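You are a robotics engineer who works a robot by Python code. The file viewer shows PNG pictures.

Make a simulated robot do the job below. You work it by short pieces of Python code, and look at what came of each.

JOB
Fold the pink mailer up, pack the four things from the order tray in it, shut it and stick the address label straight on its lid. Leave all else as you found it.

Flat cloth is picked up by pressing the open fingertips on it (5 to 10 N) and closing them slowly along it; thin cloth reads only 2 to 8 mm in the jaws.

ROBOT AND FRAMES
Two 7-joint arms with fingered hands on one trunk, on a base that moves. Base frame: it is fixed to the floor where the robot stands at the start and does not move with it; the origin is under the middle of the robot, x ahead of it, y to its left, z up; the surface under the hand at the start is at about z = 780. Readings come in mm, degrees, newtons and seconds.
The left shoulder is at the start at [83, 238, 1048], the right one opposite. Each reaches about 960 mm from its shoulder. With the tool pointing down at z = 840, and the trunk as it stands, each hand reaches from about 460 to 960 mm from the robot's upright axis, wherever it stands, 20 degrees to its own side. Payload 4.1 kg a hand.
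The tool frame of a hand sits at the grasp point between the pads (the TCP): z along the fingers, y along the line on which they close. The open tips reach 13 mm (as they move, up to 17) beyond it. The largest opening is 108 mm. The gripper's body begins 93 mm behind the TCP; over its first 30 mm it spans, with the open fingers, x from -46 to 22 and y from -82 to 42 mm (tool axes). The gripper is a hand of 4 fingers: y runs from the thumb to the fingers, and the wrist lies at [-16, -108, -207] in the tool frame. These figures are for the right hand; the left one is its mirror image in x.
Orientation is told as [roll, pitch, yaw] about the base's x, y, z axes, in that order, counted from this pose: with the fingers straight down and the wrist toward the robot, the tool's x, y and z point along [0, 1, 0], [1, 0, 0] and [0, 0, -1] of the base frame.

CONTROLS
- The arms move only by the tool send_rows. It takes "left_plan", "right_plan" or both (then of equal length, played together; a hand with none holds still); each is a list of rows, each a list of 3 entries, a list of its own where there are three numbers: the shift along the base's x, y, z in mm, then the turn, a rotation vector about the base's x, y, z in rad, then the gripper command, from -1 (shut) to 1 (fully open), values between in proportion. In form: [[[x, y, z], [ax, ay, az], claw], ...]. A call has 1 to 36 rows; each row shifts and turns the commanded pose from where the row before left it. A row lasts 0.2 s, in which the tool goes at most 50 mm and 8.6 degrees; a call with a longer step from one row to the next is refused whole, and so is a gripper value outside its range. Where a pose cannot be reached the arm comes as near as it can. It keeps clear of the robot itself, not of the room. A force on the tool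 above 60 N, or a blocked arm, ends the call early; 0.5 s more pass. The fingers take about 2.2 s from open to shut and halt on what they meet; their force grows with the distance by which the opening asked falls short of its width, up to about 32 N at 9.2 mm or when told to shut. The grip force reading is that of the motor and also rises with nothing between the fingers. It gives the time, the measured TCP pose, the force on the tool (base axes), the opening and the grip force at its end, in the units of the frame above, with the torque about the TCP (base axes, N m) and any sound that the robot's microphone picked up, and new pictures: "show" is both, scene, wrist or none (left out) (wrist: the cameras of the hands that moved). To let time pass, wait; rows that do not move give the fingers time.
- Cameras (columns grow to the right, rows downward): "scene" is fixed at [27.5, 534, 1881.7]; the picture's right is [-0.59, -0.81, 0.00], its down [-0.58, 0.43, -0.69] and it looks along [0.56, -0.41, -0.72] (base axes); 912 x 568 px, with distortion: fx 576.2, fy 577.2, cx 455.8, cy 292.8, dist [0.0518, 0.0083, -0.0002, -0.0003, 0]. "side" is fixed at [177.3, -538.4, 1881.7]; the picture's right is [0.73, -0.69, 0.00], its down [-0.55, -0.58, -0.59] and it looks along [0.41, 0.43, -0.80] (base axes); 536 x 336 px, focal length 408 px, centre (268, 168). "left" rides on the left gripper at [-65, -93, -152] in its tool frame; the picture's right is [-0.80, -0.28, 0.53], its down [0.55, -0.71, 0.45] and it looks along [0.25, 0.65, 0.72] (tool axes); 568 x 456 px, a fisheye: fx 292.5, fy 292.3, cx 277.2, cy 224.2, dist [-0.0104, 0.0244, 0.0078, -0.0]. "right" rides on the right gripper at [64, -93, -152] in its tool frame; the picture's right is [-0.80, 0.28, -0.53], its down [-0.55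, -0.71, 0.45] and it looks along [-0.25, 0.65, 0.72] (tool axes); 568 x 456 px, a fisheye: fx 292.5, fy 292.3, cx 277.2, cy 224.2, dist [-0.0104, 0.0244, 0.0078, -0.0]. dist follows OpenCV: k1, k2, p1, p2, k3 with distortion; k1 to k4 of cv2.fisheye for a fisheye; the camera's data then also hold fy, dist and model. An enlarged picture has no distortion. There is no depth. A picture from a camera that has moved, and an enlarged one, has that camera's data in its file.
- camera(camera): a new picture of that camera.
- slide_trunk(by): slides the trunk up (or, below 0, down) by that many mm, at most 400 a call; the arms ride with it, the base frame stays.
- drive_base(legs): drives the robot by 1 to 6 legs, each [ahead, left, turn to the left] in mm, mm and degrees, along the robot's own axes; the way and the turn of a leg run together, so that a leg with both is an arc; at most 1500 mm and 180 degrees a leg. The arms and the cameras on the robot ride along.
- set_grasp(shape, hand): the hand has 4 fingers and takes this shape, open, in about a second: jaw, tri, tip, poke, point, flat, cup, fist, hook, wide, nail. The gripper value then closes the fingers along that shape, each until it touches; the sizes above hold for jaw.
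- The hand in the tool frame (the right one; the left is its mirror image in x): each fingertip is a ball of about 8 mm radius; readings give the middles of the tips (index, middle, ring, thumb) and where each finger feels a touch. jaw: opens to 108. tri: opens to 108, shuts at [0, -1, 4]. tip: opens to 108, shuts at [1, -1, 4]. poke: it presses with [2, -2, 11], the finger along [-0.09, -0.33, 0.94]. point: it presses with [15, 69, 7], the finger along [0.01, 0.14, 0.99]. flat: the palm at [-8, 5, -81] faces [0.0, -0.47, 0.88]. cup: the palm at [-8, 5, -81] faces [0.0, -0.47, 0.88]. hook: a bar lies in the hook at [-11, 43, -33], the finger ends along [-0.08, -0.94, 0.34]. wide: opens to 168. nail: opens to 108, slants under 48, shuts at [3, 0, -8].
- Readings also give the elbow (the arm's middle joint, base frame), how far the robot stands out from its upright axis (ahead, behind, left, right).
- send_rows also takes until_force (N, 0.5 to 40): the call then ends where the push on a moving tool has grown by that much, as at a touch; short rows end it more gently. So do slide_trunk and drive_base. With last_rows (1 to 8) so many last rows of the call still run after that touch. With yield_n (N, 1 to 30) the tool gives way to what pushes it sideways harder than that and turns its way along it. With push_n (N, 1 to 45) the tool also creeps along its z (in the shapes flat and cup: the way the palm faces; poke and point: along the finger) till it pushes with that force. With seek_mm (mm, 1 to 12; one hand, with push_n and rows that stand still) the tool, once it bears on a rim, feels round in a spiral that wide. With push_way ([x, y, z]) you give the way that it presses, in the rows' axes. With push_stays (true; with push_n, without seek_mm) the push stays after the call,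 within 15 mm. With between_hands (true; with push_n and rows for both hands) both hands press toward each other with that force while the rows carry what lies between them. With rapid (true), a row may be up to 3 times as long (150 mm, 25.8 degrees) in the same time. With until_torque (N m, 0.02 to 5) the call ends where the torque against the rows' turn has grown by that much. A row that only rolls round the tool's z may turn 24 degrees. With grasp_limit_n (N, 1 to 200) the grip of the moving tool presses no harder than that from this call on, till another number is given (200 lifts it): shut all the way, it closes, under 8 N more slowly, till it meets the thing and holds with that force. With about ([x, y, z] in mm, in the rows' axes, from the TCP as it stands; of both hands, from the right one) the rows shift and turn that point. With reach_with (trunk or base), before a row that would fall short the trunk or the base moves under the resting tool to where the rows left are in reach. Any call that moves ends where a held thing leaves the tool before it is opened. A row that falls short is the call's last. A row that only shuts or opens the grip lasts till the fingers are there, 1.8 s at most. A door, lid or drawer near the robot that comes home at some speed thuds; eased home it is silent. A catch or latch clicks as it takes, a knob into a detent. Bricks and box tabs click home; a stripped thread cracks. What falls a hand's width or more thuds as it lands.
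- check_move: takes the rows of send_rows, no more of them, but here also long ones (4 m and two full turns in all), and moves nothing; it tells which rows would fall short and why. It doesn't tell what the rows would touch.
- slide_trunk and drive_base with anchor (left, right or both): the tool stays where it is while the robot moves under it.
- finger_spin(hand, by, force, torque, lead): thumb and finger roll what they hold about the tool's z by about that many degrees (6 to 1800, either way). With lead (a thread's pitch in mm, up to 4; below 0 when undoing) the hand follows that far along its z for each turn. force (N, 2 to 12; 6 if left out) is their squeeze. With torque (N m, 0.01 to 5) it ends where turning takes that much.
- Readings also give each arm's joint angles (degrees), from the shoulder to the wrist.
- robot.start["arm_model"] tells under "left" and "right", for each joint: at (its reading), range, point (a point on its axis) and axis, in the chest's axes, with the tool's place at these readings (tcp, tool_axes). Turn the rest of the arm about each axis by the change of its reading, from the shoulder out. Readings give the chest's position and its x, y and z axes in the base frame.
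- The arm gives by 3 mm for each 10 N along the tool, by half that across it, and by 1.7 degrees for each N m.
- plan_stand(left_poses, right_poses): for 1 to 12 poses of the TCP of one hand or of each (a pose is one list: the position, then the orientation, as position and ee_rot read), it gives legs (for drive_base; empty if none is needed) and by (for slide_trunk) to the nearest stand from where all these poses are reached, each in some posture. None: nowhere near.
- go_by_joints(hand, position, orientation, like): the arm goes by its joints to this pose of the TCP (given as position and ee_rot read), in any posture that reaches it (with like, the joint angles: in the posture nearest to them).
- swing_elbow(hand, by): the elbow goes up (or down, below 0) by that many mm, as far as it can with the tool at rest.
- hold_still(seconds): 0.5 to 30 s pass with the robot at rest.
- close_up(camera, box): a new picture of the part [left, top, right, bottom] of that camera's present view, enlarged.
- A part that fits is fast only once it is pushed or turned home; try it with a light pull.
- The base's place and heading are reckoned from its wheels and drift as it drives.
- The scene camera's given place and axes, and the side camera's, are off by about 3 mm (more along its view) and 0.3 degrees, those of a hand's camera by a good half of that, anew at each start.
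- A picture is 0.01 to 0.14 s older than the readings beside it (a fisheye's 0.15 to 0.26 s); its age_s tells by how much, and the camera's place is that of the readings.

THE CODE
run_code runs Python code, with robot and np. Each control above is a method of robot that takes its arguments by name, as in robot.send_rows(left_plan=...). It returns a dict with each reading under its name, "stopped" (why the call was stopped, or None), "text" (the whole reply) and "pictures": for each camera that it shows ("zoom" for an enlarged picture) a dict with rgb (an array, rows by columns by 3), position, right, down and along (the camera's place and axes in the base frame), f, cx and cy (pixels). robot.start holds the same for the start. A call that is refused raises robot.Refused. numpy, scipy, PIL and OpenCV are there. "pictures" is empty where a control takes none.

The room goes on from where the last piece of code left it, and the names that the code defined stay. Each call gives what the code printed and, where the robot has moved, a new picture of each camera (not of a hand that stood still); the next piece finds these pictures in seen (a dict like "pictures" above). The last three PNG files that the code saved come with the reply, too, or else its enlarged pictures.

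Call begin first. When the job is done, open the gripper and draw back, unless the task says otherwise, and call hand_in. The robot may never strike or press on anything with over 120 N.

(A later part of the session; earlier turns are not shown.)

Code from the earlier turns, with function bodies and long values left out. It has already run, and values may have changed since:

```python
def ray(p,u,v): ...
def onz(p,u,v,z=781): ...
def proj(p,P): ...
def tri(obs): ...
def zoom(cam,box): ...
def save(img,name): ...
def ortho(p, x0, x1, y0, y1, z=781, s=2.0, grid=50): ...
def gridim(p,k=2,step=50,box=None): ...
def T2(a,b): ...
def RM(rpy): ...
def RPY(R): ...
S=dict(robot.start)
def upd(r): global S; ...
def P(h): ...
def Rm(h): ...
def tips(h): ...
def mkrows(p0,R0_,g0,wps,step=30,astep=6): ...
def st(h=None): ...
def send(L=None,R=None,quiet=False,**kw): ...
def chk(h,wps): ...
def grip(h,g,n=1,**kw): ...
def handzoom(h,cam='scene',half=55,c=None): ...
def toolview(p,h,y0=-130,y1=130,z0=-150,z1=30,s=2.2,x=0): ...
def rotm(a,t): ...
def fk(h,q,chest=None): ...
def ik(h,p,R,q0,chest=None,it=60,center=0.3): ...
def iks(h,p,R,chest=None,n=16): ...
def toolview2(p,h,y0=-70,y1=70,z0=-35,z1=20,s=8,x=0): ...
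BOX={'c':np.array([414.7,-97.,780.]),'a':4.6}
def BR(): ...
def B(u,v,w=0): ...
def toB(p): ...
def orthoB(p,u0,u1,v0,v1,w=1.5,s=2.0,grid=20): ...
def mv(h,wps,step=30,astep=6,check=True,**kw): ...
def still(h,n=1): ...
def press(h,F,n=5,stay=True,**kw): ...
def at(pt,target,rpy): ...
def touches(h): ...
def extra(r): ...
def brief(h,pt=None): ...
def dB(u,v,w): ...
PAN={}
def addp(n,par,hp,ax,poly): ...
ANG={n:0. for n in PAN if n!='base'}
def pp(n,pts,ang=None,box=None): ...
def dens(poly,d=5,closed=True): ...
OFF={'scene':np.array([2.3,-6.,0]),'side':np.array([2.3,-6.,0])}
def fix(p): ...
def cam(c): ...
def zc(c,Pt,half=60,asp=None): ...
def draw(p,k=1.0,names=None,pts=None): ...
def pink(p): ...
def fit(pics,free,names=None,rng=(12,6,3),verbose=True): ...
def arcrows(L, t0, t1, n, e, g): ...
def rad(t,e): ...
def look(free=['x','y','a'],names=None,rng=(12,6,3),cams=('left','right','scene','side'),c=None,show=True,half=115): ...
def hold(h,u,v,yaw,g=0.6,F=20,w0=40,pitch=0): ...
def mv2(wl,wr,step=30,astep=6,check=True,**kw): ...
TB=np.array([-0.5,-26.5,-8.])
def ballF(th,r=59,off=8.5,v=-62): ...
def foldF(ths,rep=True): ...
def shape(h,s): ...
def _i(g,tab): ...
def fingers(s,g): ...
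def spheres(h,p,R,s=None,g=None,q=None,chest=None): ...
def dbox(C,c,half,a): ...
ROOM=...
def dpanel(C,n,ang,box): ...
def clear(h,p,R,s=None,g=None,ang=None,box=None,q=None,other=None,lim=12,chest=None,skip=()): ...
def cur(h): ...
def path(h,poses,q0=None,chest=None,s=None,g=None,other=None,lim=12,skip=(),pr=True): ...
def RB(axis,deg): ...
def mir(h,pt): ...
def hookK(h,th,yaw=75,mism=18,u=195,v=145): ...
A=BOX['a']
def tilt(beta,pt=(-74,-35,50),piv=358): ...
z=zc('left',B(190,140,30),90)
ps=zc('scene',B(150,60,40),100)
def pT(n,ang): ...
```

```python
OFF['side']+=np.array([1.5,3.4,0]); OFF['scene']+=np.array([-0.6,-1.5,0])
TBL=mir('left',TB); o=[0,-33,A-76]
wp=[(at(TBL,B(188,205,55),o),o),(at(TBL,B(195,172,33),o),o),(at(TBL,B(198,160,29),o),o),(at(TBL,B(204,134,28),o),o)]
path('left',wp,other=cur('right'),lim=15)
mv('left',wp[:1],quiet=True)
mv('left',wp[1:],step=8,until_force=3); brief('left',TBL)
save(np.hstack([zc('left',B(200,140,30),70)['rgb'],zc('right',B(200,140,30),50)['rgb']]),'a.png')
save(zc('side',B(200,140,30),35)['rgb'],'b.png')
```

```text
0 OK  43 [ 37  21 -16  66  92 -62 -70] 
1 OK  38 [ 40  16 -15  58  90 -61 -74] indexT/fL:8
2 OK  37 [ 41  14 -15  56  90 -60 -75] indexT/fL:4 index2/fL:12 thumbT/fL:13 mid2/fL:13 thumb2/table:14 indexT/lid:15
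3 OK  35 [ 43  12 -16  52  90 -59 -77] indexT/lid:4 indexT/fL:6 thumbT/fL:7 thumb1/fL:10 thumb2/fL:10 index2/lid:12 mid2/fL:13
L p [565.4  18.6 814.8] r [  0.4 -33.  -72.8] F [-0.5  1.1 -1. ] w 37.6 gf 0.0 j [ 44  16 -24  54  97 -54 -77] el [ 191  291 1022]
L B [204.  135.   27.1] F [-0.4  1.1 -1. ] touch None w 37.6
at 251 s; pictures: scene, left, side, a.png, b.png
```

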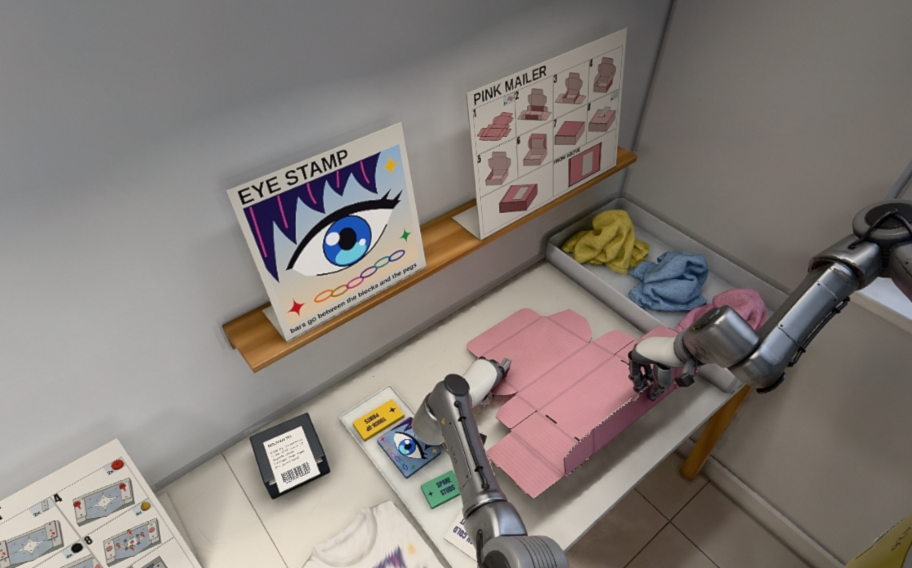

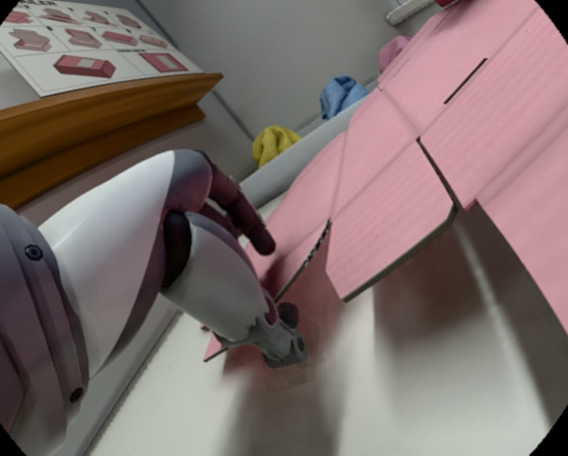

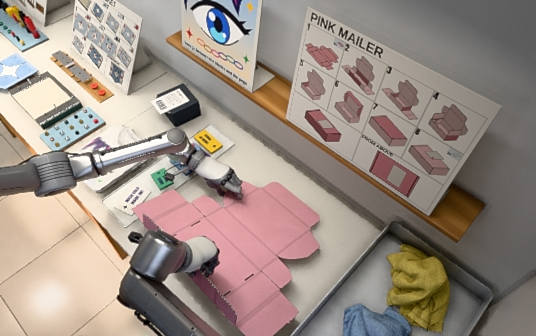

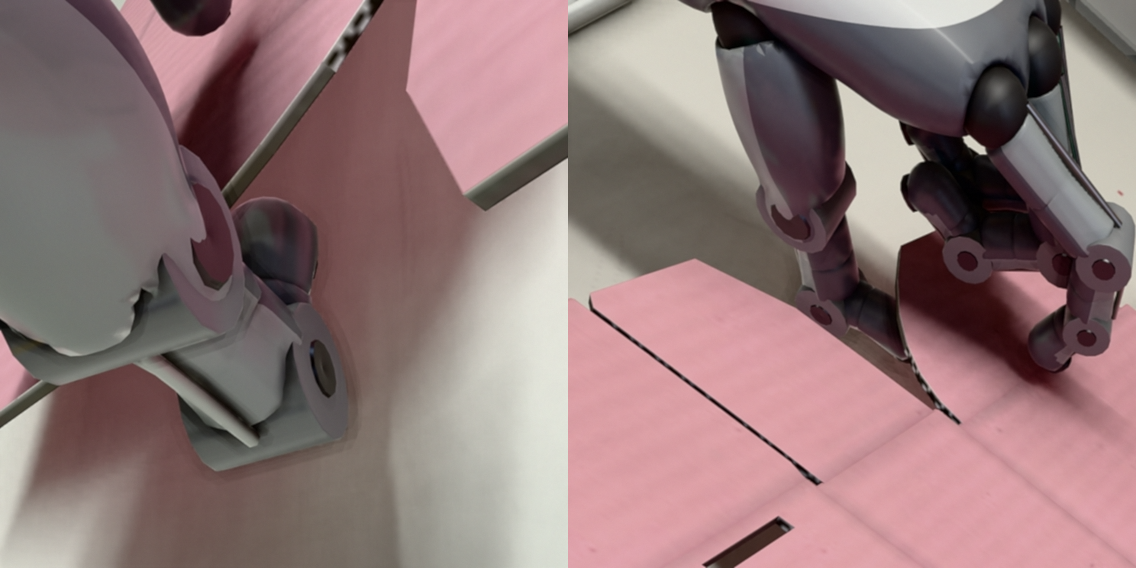

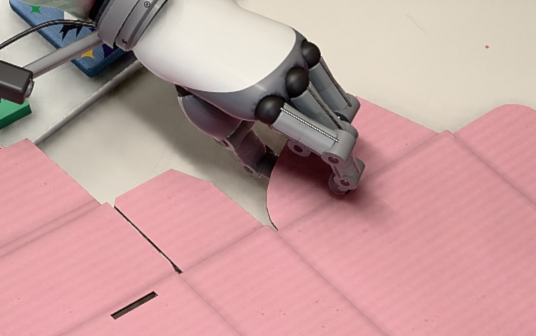

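```python
mv('right',[tilt(b)+(None,2) for b in (14,12,10,8,6,4,2)]+[(B(-75,-35,51),[0,-2,A],None,4),(None,None,None,2)],check=False)
brief('left',TBL)
ANG.update(bp=-5,br=0,bz=7,bu=0,K=0,lid=0)
pics=look(['bp','br','bz','bu','bv','by','K','lid'],rng=(14,8,4,3),c=B(100,0,30))
for u,v in ((195,158),(203,162),(211,167),(208,100),(358,0)): print(u,v,toB(pp('fL' if v>107 else 'lid' if u<296 else 'tuck',[[u,v,-0.8]])))
```

```text
R p [ 289.1 -141.4  830.9] r [ 0.  -1.6  3.5] F [-0.1  0.8  0.8] w 0.3 gf 13.6 j [  50   53 -100  131    2  -79  107] el [ 156 -490 1125]
L B [204.3 134.5  27.1] F [ 0.5  0.3 -0.8] touch [None, None, None, [203.0, 134.7, 34.8]] w 37.9
fit {'bp': -8.8, 'br': -1.1, 'bz': 13.2, 'bu': 4.9, 'bv': 0.9, 'by': -3.7, 'K': -5.1, 'lid': 5.4} n 697 med 1.12
195 158 [[208.7 145.8  34.6]]
203 162 [[216.9 149.3  35.8]]
211 167 [[225.1 153.7  37. ]]
208 100 [[217.6  87.1  37.8]]
358 0 [[358.5 -22.3  63.6]]
at 255 s; pictures: scene, right, side, a.png, b.png, c.png
```

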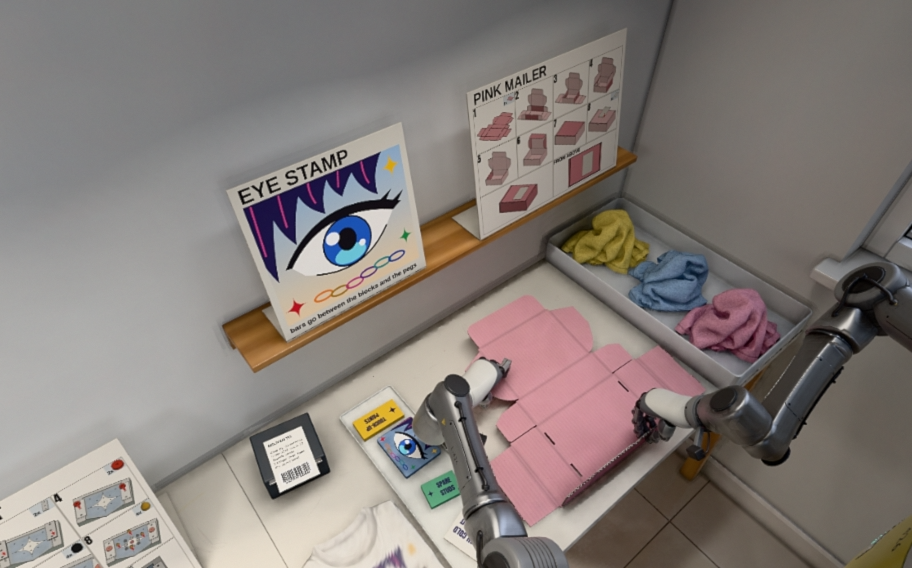

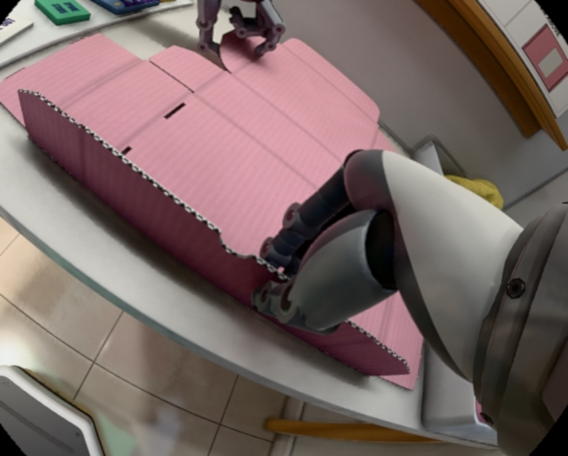

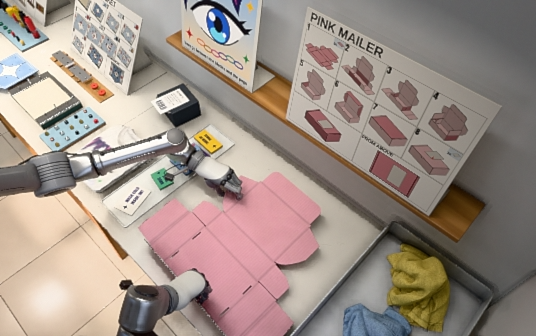

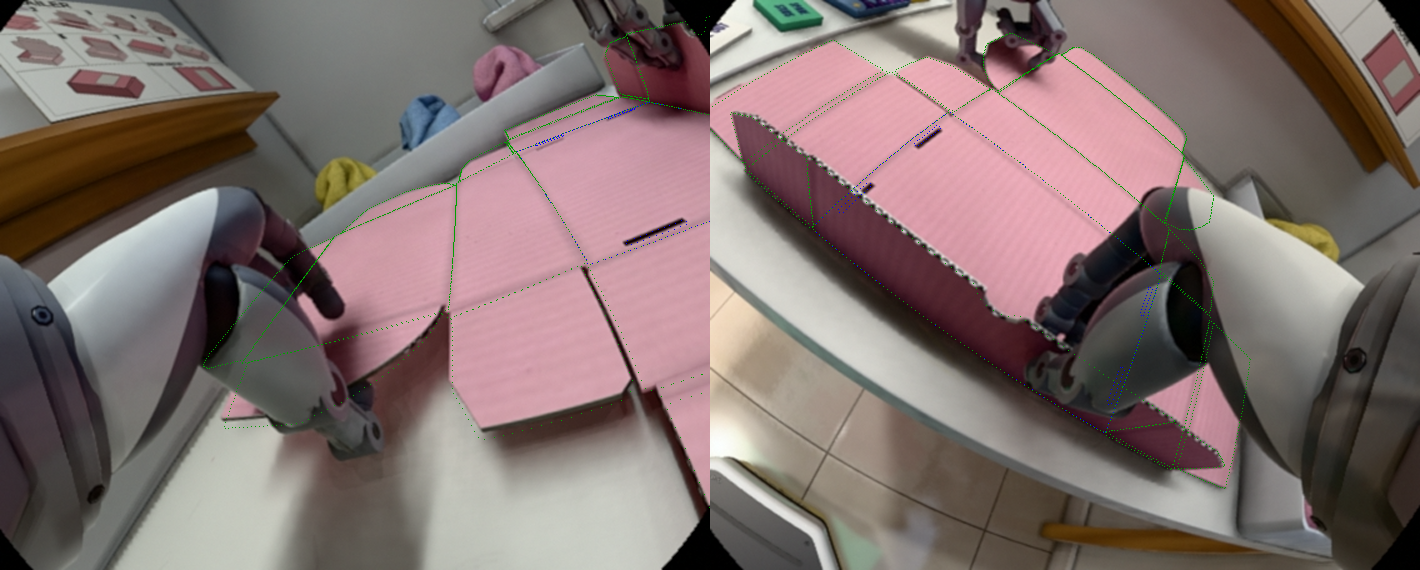

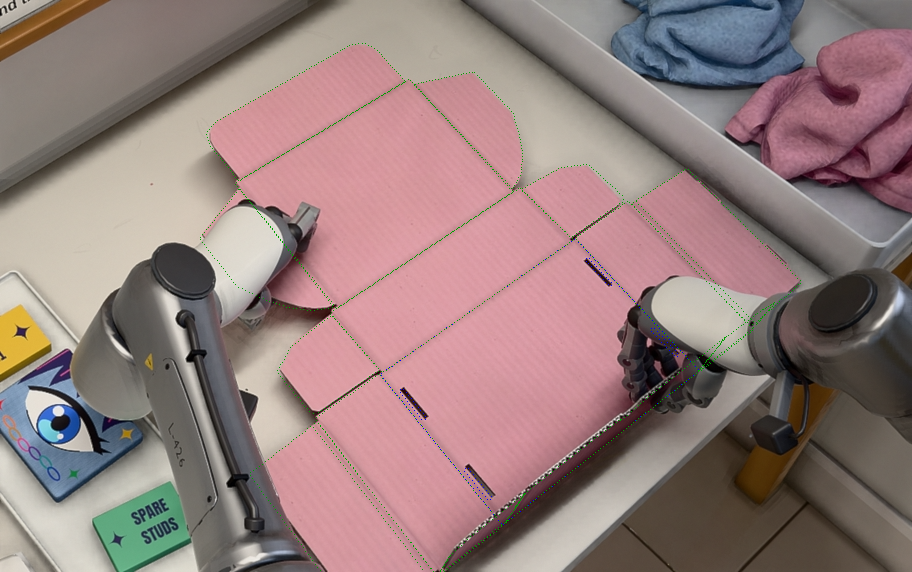

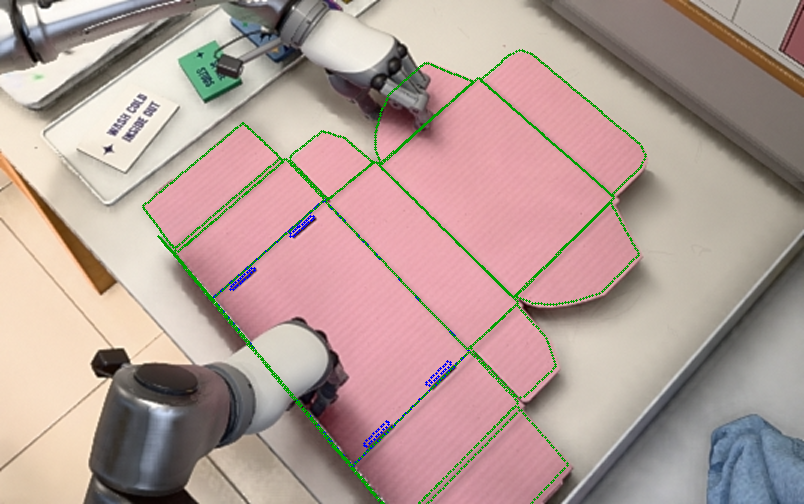

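```python
mv('left',[(P('left')+dB(7,-5,0),None)],step=3,quiet=True); brief('left',TBL)
grip('right',0.0,n=3,grasp_limit_n=200,quiet=True)
mv('right',[(P('right')+[0,0,55],None)],quiet=True)
pics=look(['bp','br','bz','bu','bv','by','K','lid'],rng=(8,4,3),c=B(100,0,30),show=False)
def rebase():
    BOX['c']=B(ANG['bu'],ANG['bv'],0); BOX['a']+=ANG['by']; ANG.update(bu=0.,bv=0.,by=0.)
rebase(); A=BOX['a']; print(BOX); brief('left',TBL)
flat=dict(bp=0,br=0,bz=0)
for (u,v,yaw,g) in ((-14,40,45,0.7),(-10,35,60,0.8),(-20,25,85,0.8)):
    print(u,v,yaw,g)
    path('right',[(B(u,v,16),[0,0,A+yaw],dict(flat,K=k,lid=l,fL=14)) for k,l in ((10,5),(90,11))],g=g,lim=25,skip=('base','table'))
```

```text
L B [210.6 130.6  27.2] F [ 0.1 -0.  -0.7] touch [None, None, None, [209.3, 131.6, 35.5]] w 38.6
fit {'bp': -5.6, 'br': 2.1, 'bz': 18.5, 'bu': 5.3, 'bv': -1.4, 'by': -4.1, 'K': -1.1, 'lid': -1.6} n 479 med 0.96
{'c': array([ 367.9, -104.1,  780. ]), 'a': np.float64(-0.6689296534305731)}
L B [195.1 146.5  26.9] F [-0.1 -0.  -0.7] touch [None, None, None, [194.1, 147.7, 34.1]] w 38.6
-14 40 45 0.7
0 OK  31 [ 43  45 -81 113  22 -48  50] 
1 OK  30 [ 37  42 -72 113  24 -52  42] 
-10 35 60 0.8
0 OK  33 [ 50  47 -85 111  35 -37  33] 
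1 OK  32 [ 41  45 -74 111  39 -44  22] 
-20 25 85 0.8
0 OK  23 [  79   45 -123  105   39   -3   31] 
1 OK  35 [ 59  49 -90 109  70 -30 -11] wrist/tuck:3
at 260 s; pictures: scene, right, left, side, 404_zoom.png, 406_zoom.png
```

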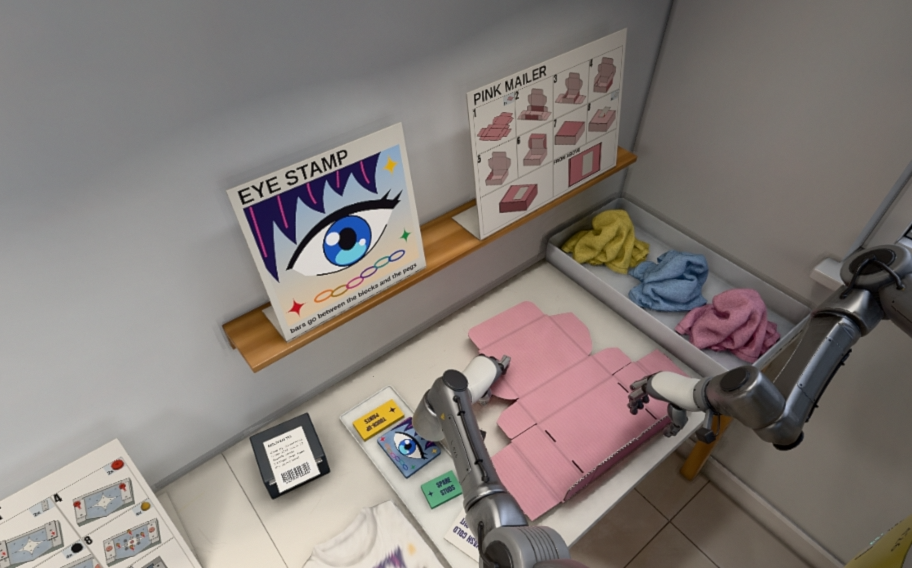

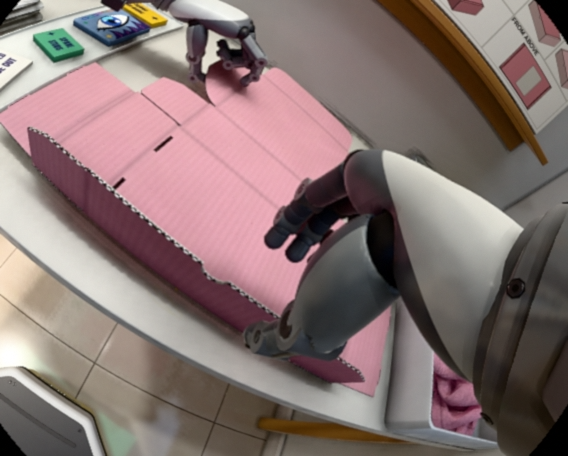

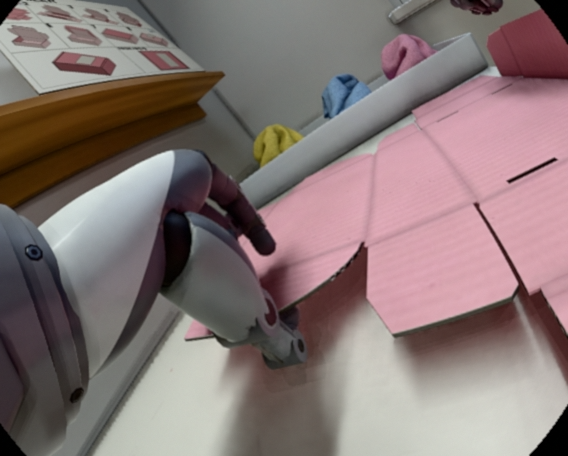

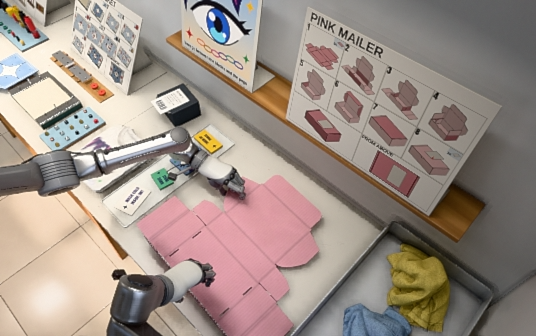

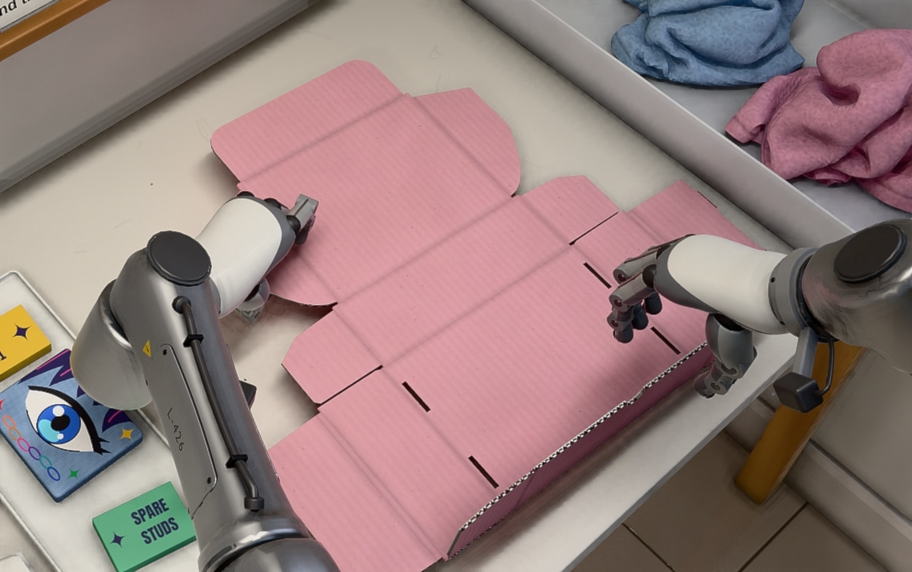

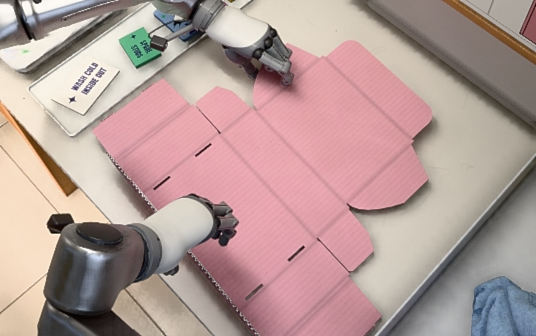

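```python
def clear(h,p,R,s=None,g=None,ang=None,box=None,q=None,other=None,lim=12,chest=None,skip=()):
    R=RM(R) if np.ndim(R)==1 else R
    N,C,r=spheres(h,p,R,s,g,q,chest); a=dict(ANG); a.update(ang or {}); box=box or BOX; res=[]
    for n,(c,hf,aa) in ROOM.items():
        d=dbox(C,np.array(c),np.array(hf),aa)-r; i=d.argmin(); res.append((d[i],n,N[i]))
    for n in PAN:
        d=dpanel(C,n,a,box)-r
        for i in {N[j][:3]:j for j in np.argsort(-d) if d[j]<lim}.values(): res.append((d[i],n,N[i]))
    if other is not None:
        N2,C2,r2=other; D=np.linalg.norm(C[:,None]-C2[None],axis=2)-r[:,None]-r2[None]; i,j=np.unravel_index(D.argmin(),D.shape); res.append((D[i,j]-10,'OTHER.'+N2[j]+'+10',N[i]))
    return ' '.join([f'{b}/{a}:{d:.0f}' for d,a,b in sorted(res) if d<lim and a not in skip][:8])
for (u,v,yaw,g) in ((-14,40,45,0.7),(-12,35,55,0.8)):
    path('right',[(B(u,v,16),[0,0,A+yaw],dict(flat,K=k,lid=l,fL=14)) for k,l in ((10,5),(90,11),(100,11))],g=g,lim=25,skip=('base','table'))
o=[0,0,A+50]
mv('right',[(B(-12,38,110),o,0.7)],quiet=True); grip('right',0.7,n=2,quiet=True)
mv('right',[(B(-12,38,45),o)],step=15,quiet=True)
mv('right',[(B(-12,38,8),o)],step=3,until_force=10,quiet=True); brief('right')
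press('right',26,quiet=True); brief('right'); brief('left',TBL)
ANG.update(flat); ANG.update(K=10,lid=4,fL=6)
pics=look(['x','y','a','K','lid','fL'],rng=(10,6,4,3),c=B(100,0,30))
```

```text
0 OK  31 [ 43  45 -81 113  22 -48  50] thumb2/F:18
1 OK  30 [ 37  42 -72 113  24 -52  42] thumb2/F:18 ring1/K:19 ring1/lid:21
2 OK  30 [ 35  41 -68 113  24 -54  38] ring1/K:9 ring0/lid:9 palm/lid:11 mid1/K:17 thumb2/F:18 mid0/lid:19 wrist/tuck:23
0 OK  32 [ 47  47 -83 112  30 -41  39] indexT/sL:23
1 OK  31 [ 40  44 -73 112  33 -47  29] ring1/K:21 indexT/sL:23 ring1/lid:23
2 OK  31 [ 36  43 -68 112  34 -50  25] palm/lid:7 wrist/tuck:8 ring0/lid:9 wrist/lid:10 ring1/K:11 mid0/lid:22 flange/lid:22 mid1/K:22
   >> stopped in row 13 (right hand): the force on the tool changed by as much as was asked; the commanded pose now lies on the row's line, as far along as the tool got
R B [-12.4  37.8  17.4] F [-0.1 -0.6  5.9] touch [[11.3, 84.4, 4.2], [31.8, 68.2, 5.5], None, [-43.9, -2.9, 4.4]] w 89.5
R B [-9.2 40.9 15.4] F [ 1.6  3.8 25.8] touch [None, [30.3, 73.3, 3.8], None, [-39.9, 0.1, 3.4]] w 84.4
L B [194.2 147.8  25.6] F [ 0.5 -0.3 -2.1] touch [None, None, None, [192.5, 148.2, 32.9]] w 37.8
fit {'x': 368.9, 'y': -104.5, 'a': -0.8, 'K': 15.7, 'lid': -1.0, 'fL': 8.5} n 568 med 0.96
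at 269 s; pictures: scene, right, side, a.png, b.png, c.png
```

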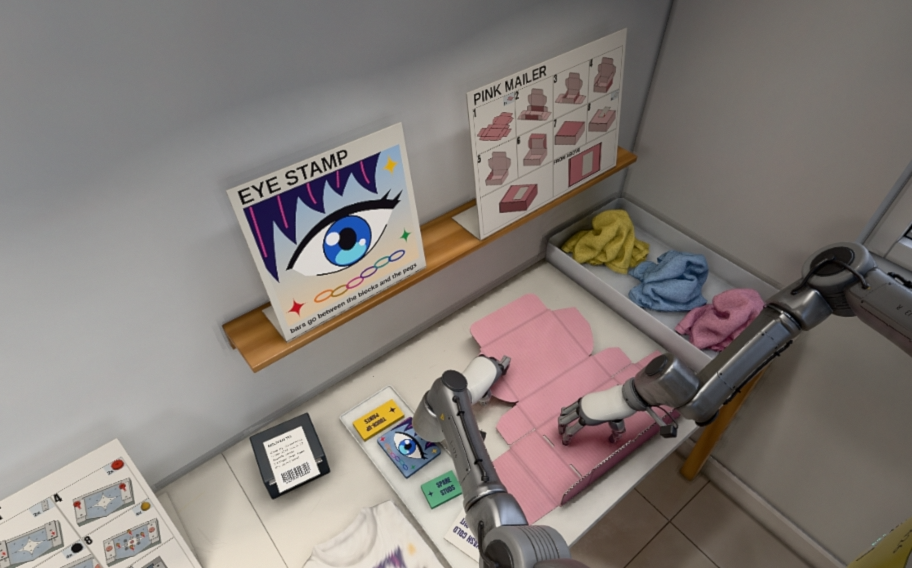

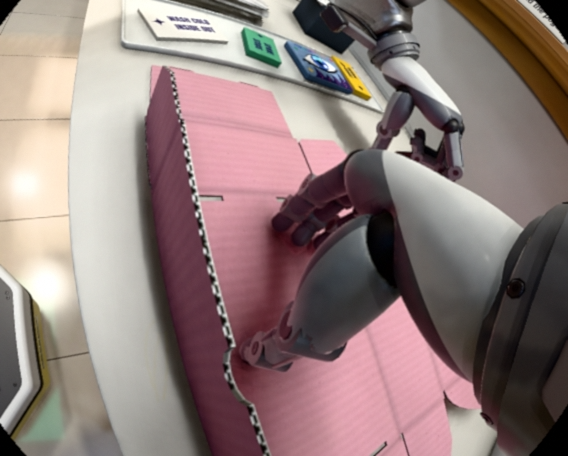

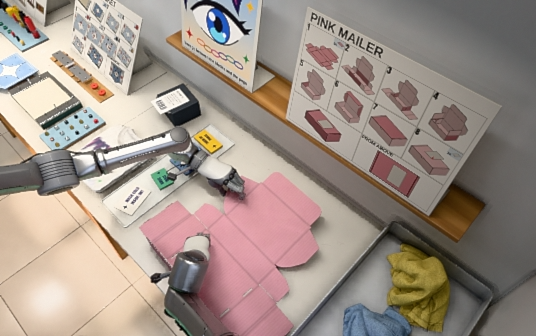

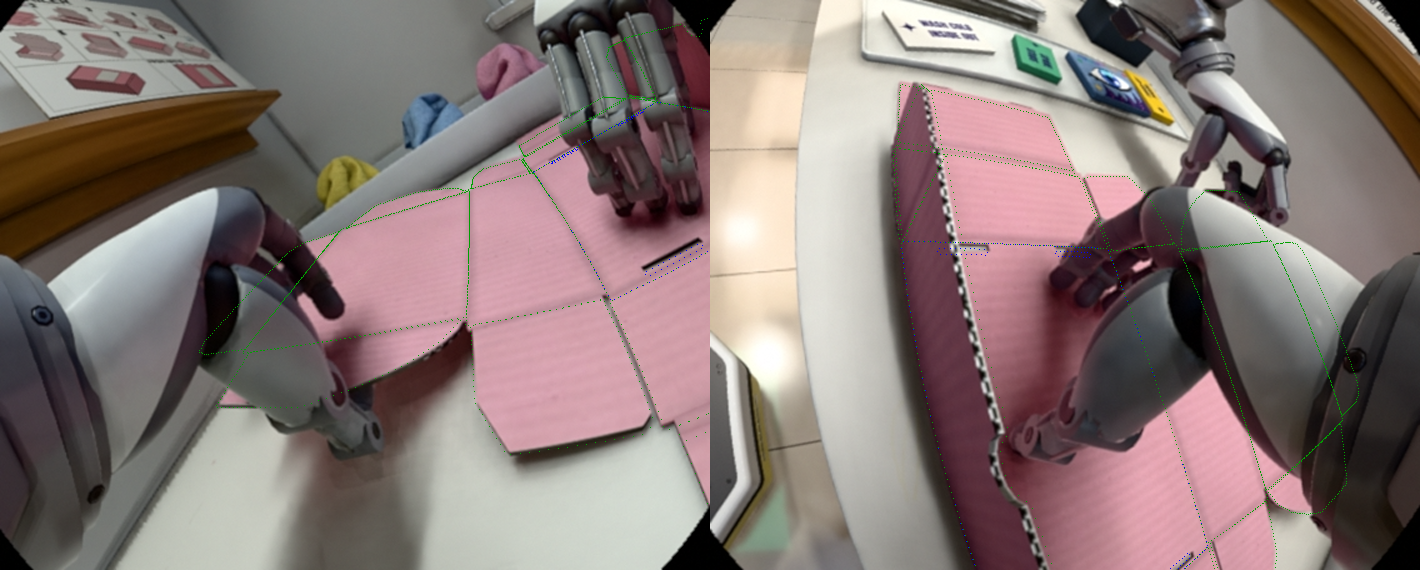

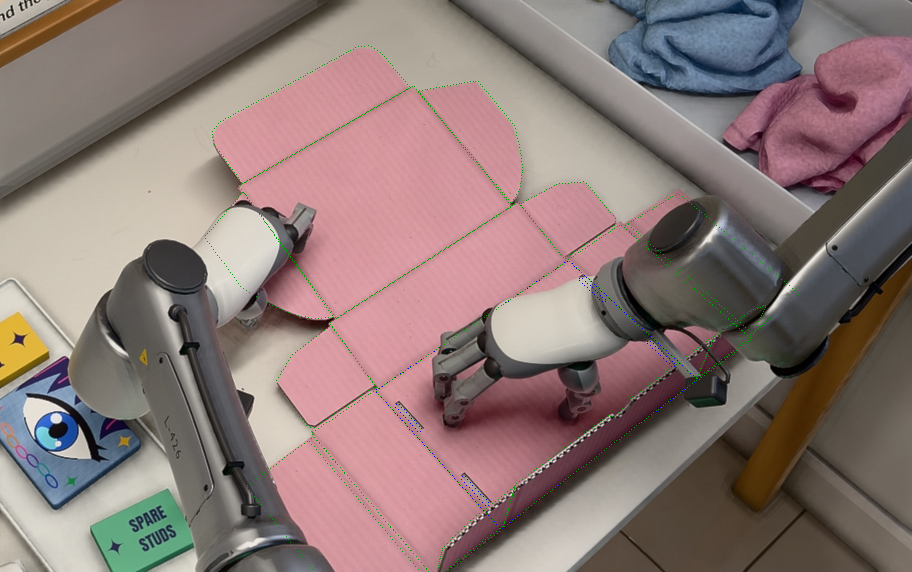

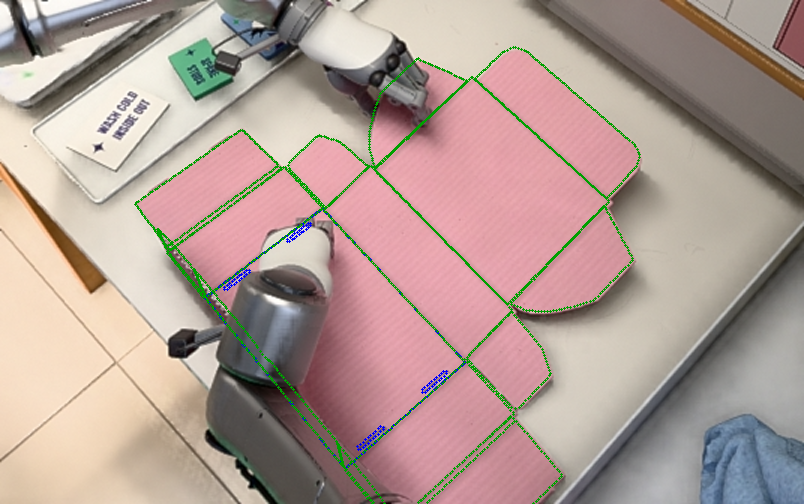

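```python
A=BOX['a']
def hookK(th,yaw=72,mism=22,u=197,v=144,pitch=-33):
    e=min(1,th/25); ang={'K':th,'lid':8*e,'fL':15*e}; a=dict(ANG); a.update(ang)
    ball=pp('fL',[[u,v,-9.3]],a)[0]
    R=RB([0,-1,0],min(72,max(0,th+ang['lid']-mism)))@RM([0,pitch,BOX['a']-yaw])
    return at(TBL,ball,R),R,ang
ths=list(range(16,100,8))
print(toB(hookK(14)[0]),toB(P('left')))
path('left',[hookK(t) for t in ths],other=cur('right'),lim=12)
for t in (20,28,36,44,52,60):
    mv('left',[hookK(t-4)[:2]+(None,2),hookK(t)[:2]+(None,2),(None,None,None,2)],quiet=True,check=False); print(t,end=' '); brief('left',TBL)
    if S.get('left_touch') is None: break
ANG.update(hookK(t)[2])
pics=look(['K','lid','fL'],rng=(10,6,4,3),c=B(100,0,80))
```

```text
[201.2 119.5  38.4] [200.6 123.2  33.4]
0 OK  34 [ 45  12 -16  50  91 -58 -77] thumbT/fL:0 ring2/fL:10 indexT/lid:11 indexT/fL:11 mid2/fL:12
1 OK  37 [ 39  14 -18  65  89 -54 -77] thumbT/fL:0 ring2/fL:8 mid2/fL:12
2 OK  38 [ 34  16 -19  74  89 -50 -81] thumbT/fL:0 ring2/fL:8 mid2/fL:12
3 OK  39 [ 30  17 -20  81  88 -46 -86] thumbT/fL:0 ring2/fL:8 mid2/fL:12
4 OK  40 [ 27  17 -20  87  89 -44 -92] thumbT/fL:0 ring2/fL:8 mid2/fL:12
5 OK  40 [  23   17  -19   92   90  -42 -101] thumbT/fL:0 ring2/fL:8 mid2/fL:12
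6 OK  38 [  19   16  -17   95   92  -43 -110] thumbT/fL:0 ring2/fL:8 mid2/fL:12
7 OK  35 [  15   13  -14   98   94  -45 -122] thumbT/fL:0 ring2/fL:8 mid2/fL:12
8 OK  32 [  11    9  -10   99   96  -49 -134] thumbT/fL:0 ring2/fL:8 mid2/fL:12
9 OK  29 [   8    7   -7  100   98  -53 -142] thumbT/fL:0 ring2/fL:7 mid2/fL:11
10 OK  29 [   6    7   -8  103   98  -53 -142] thumbT/fL:0 ring2/fL:1 mid2/fL:7 indexT/lid:10 indexT/fL:10
20 L B [188.2 144.6  48.3] F [ 0.6  1.8 -3.2] touch [None, None, None, [184.2, 144.0, 54.3]] w 38.9
28 L B [177.8 144.8  63.5] F [ 2.6  1.1 -1.3] touch [None, None, None, [173.9, 143.2, 69.9]] w 37.1
36 L B [169.5 144.6  79.4] F [ 0.6  0.7 -2.3] touch [None, None, None, [164.5, 144.0, 84.0]] w 38.7
44 L B [159.2 145.1  91.3] F [ 2.   0.3 -2.7] touch [None, None, None, [154.5, 142.4, 96.0]] w 38.2
52 L B [143.6 146.  100.1] F [ 2.4  1.3 -1.1] touch [None, None, None, [138.6, 142.5, 104.7]] w 36.9
60 L B [127.3 145.2 108.9] F [ 2.5  0.1 -0.9] touch [None, None, None, [122.1, 143.6, 111.7]] w 38.5
fit {'K': 58.7, 'lid': 1.4, 'fL': 33.5} n 399 med 1.24
at 277 s; pictures: scene, right, left, side, a.png, b.png, c.png
```

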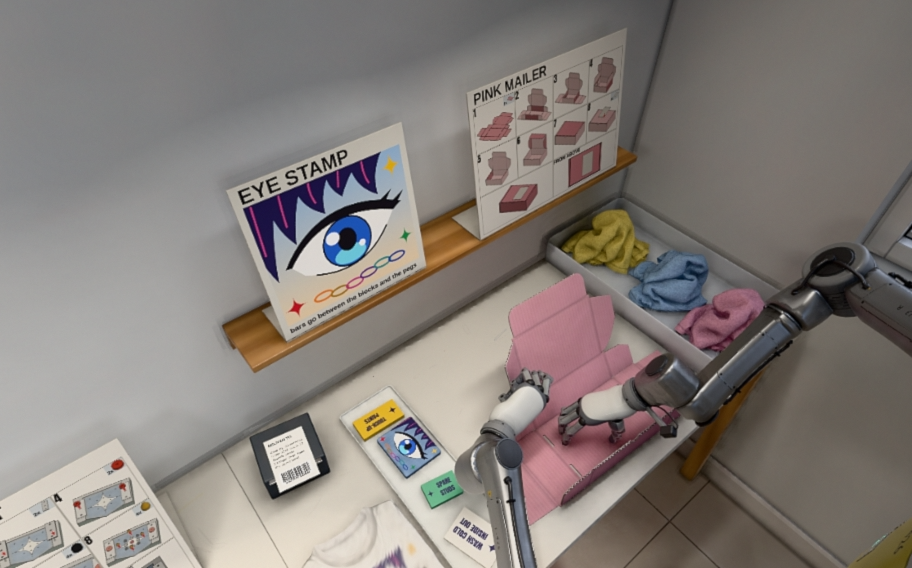

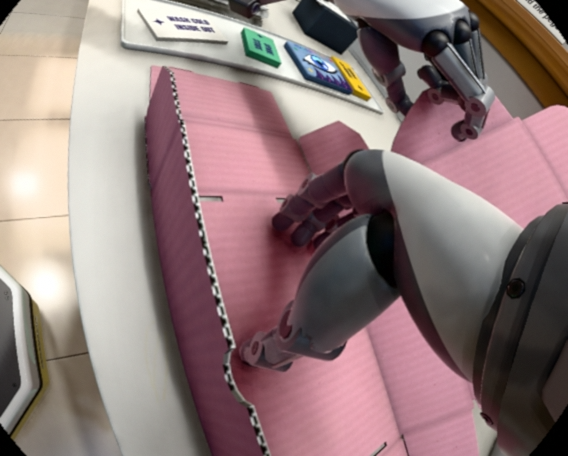

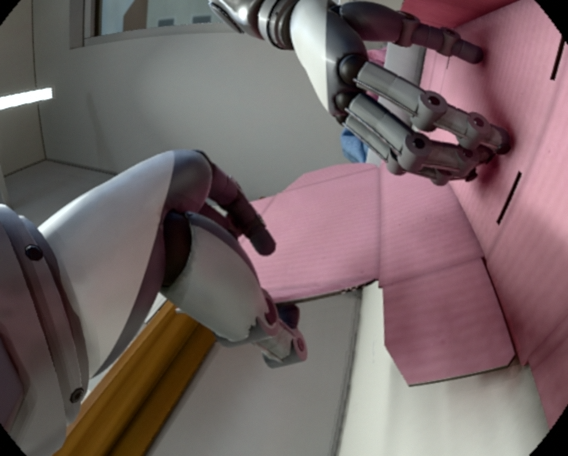

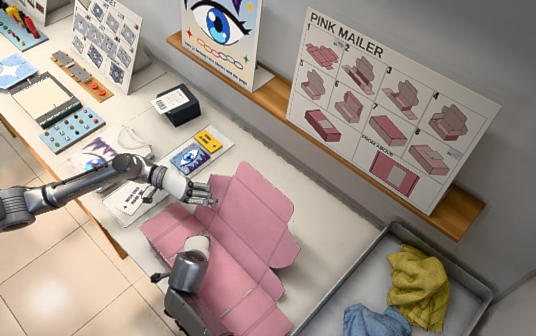

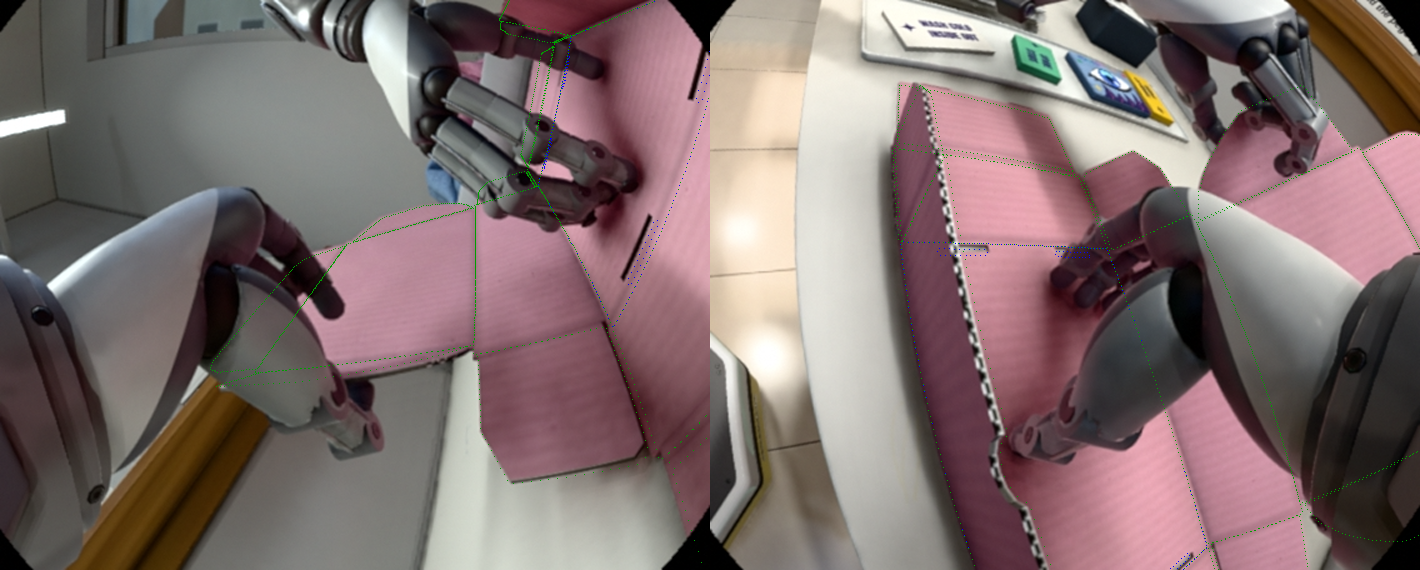

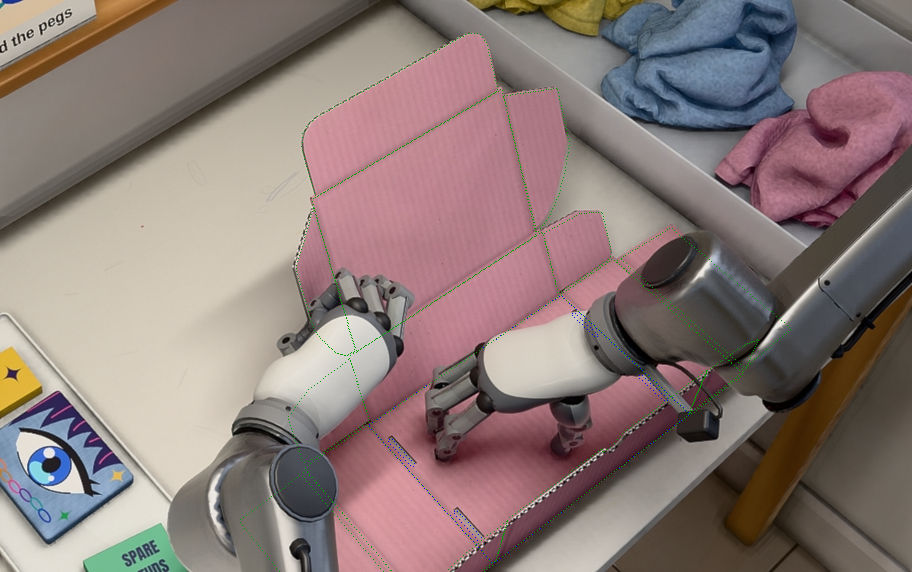

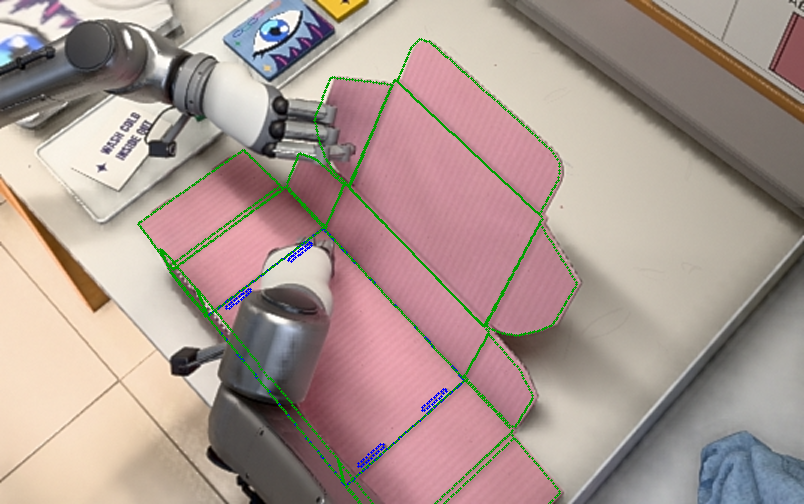

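```python
def hookK(th,yaw=72,mism=16,u=197,v=134,pitch=-33,fl=30,lid=2):
    ang={'K':th,'lid':lid,'fL':fl}; a=dict(ANG); a.update(ang)
    ball=pp('fL',[[u,v,-9.3]],a)[0]
    R=RB([0,-1,0],min(76,max(0,th+ang['lid']-mism)))@RM([0,pitch,BOX['a']-yaw])
    return at(TBL,ball,R),R,ang
print(toB(hookK(60)[0]),toB(P('left')))
path('left',[hookK(t) for t in (62,80,92,100)],other=cur('right'),lim=12)
for t in (66,74,82,90,97):
    mv('left',[hookK(t-4)[:2]+(None,3),hookK(t)[:2]+(None,2),(None,None,None,2)],quiet=True,check=False); print(t,end=' '); brief('left',TBL)
    if S.get('left_touch') is None: break
ANG.update(hookK(t)[2])
pics=look(['K','lid','fL'],rng=(10,6,4,3),c=B(60,0,100))
```

```text
[129.9 109.5 120.2] [127.2 119.9 120.1]
0 OK  39 [  20   16  -19   94   91  -41 -108] thumbT/fL:0 ring2/fL:9
1 OK  32 [  12    9  -12   99   96  -48 -134] thumbT/fL:0 ring2/fL:9
2 OK  23 [   7    4   -7  100   99  -55 -149] thumbT/fL:0 ring2/fL:8 index1/OTHER.palm+10:9
3 OK  23 [   5    5   -8  102   98  -55 -149] thumbT/fL:0 ring2/fL:3 index1/OTHER.palm+10:6 mid2/fL:10 cam/iL:11
66 L B [118.7 134.7 113.8] F [ 2.6  2.5 -0.7] touch [None, None, None, [115.8, 131.1, 116.1]] w 38.5
74 L B [103.2 137.  119.7] F [ 1.7  1.4 -1.4] touch [None, None, None, [99.7, 131.8, 122.0]] w 38.3
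82 L B [ 82.9 134.4 120.6] F [ 2.1  2.2 -0.1] touch [None, None, None, [79.9, 130.1, 122.3]] w 38.6
90 L B [ 72.2 133.1 120. ] F [-0.1 -0.5  0.5] touch None w 38.1
fit {'K': 98.1, 'lid': -10.5, 'fL': 23.4} n 272 med 1.23
at 284 s; pictures: scene, left, side, a.png, b.png, c.png
```

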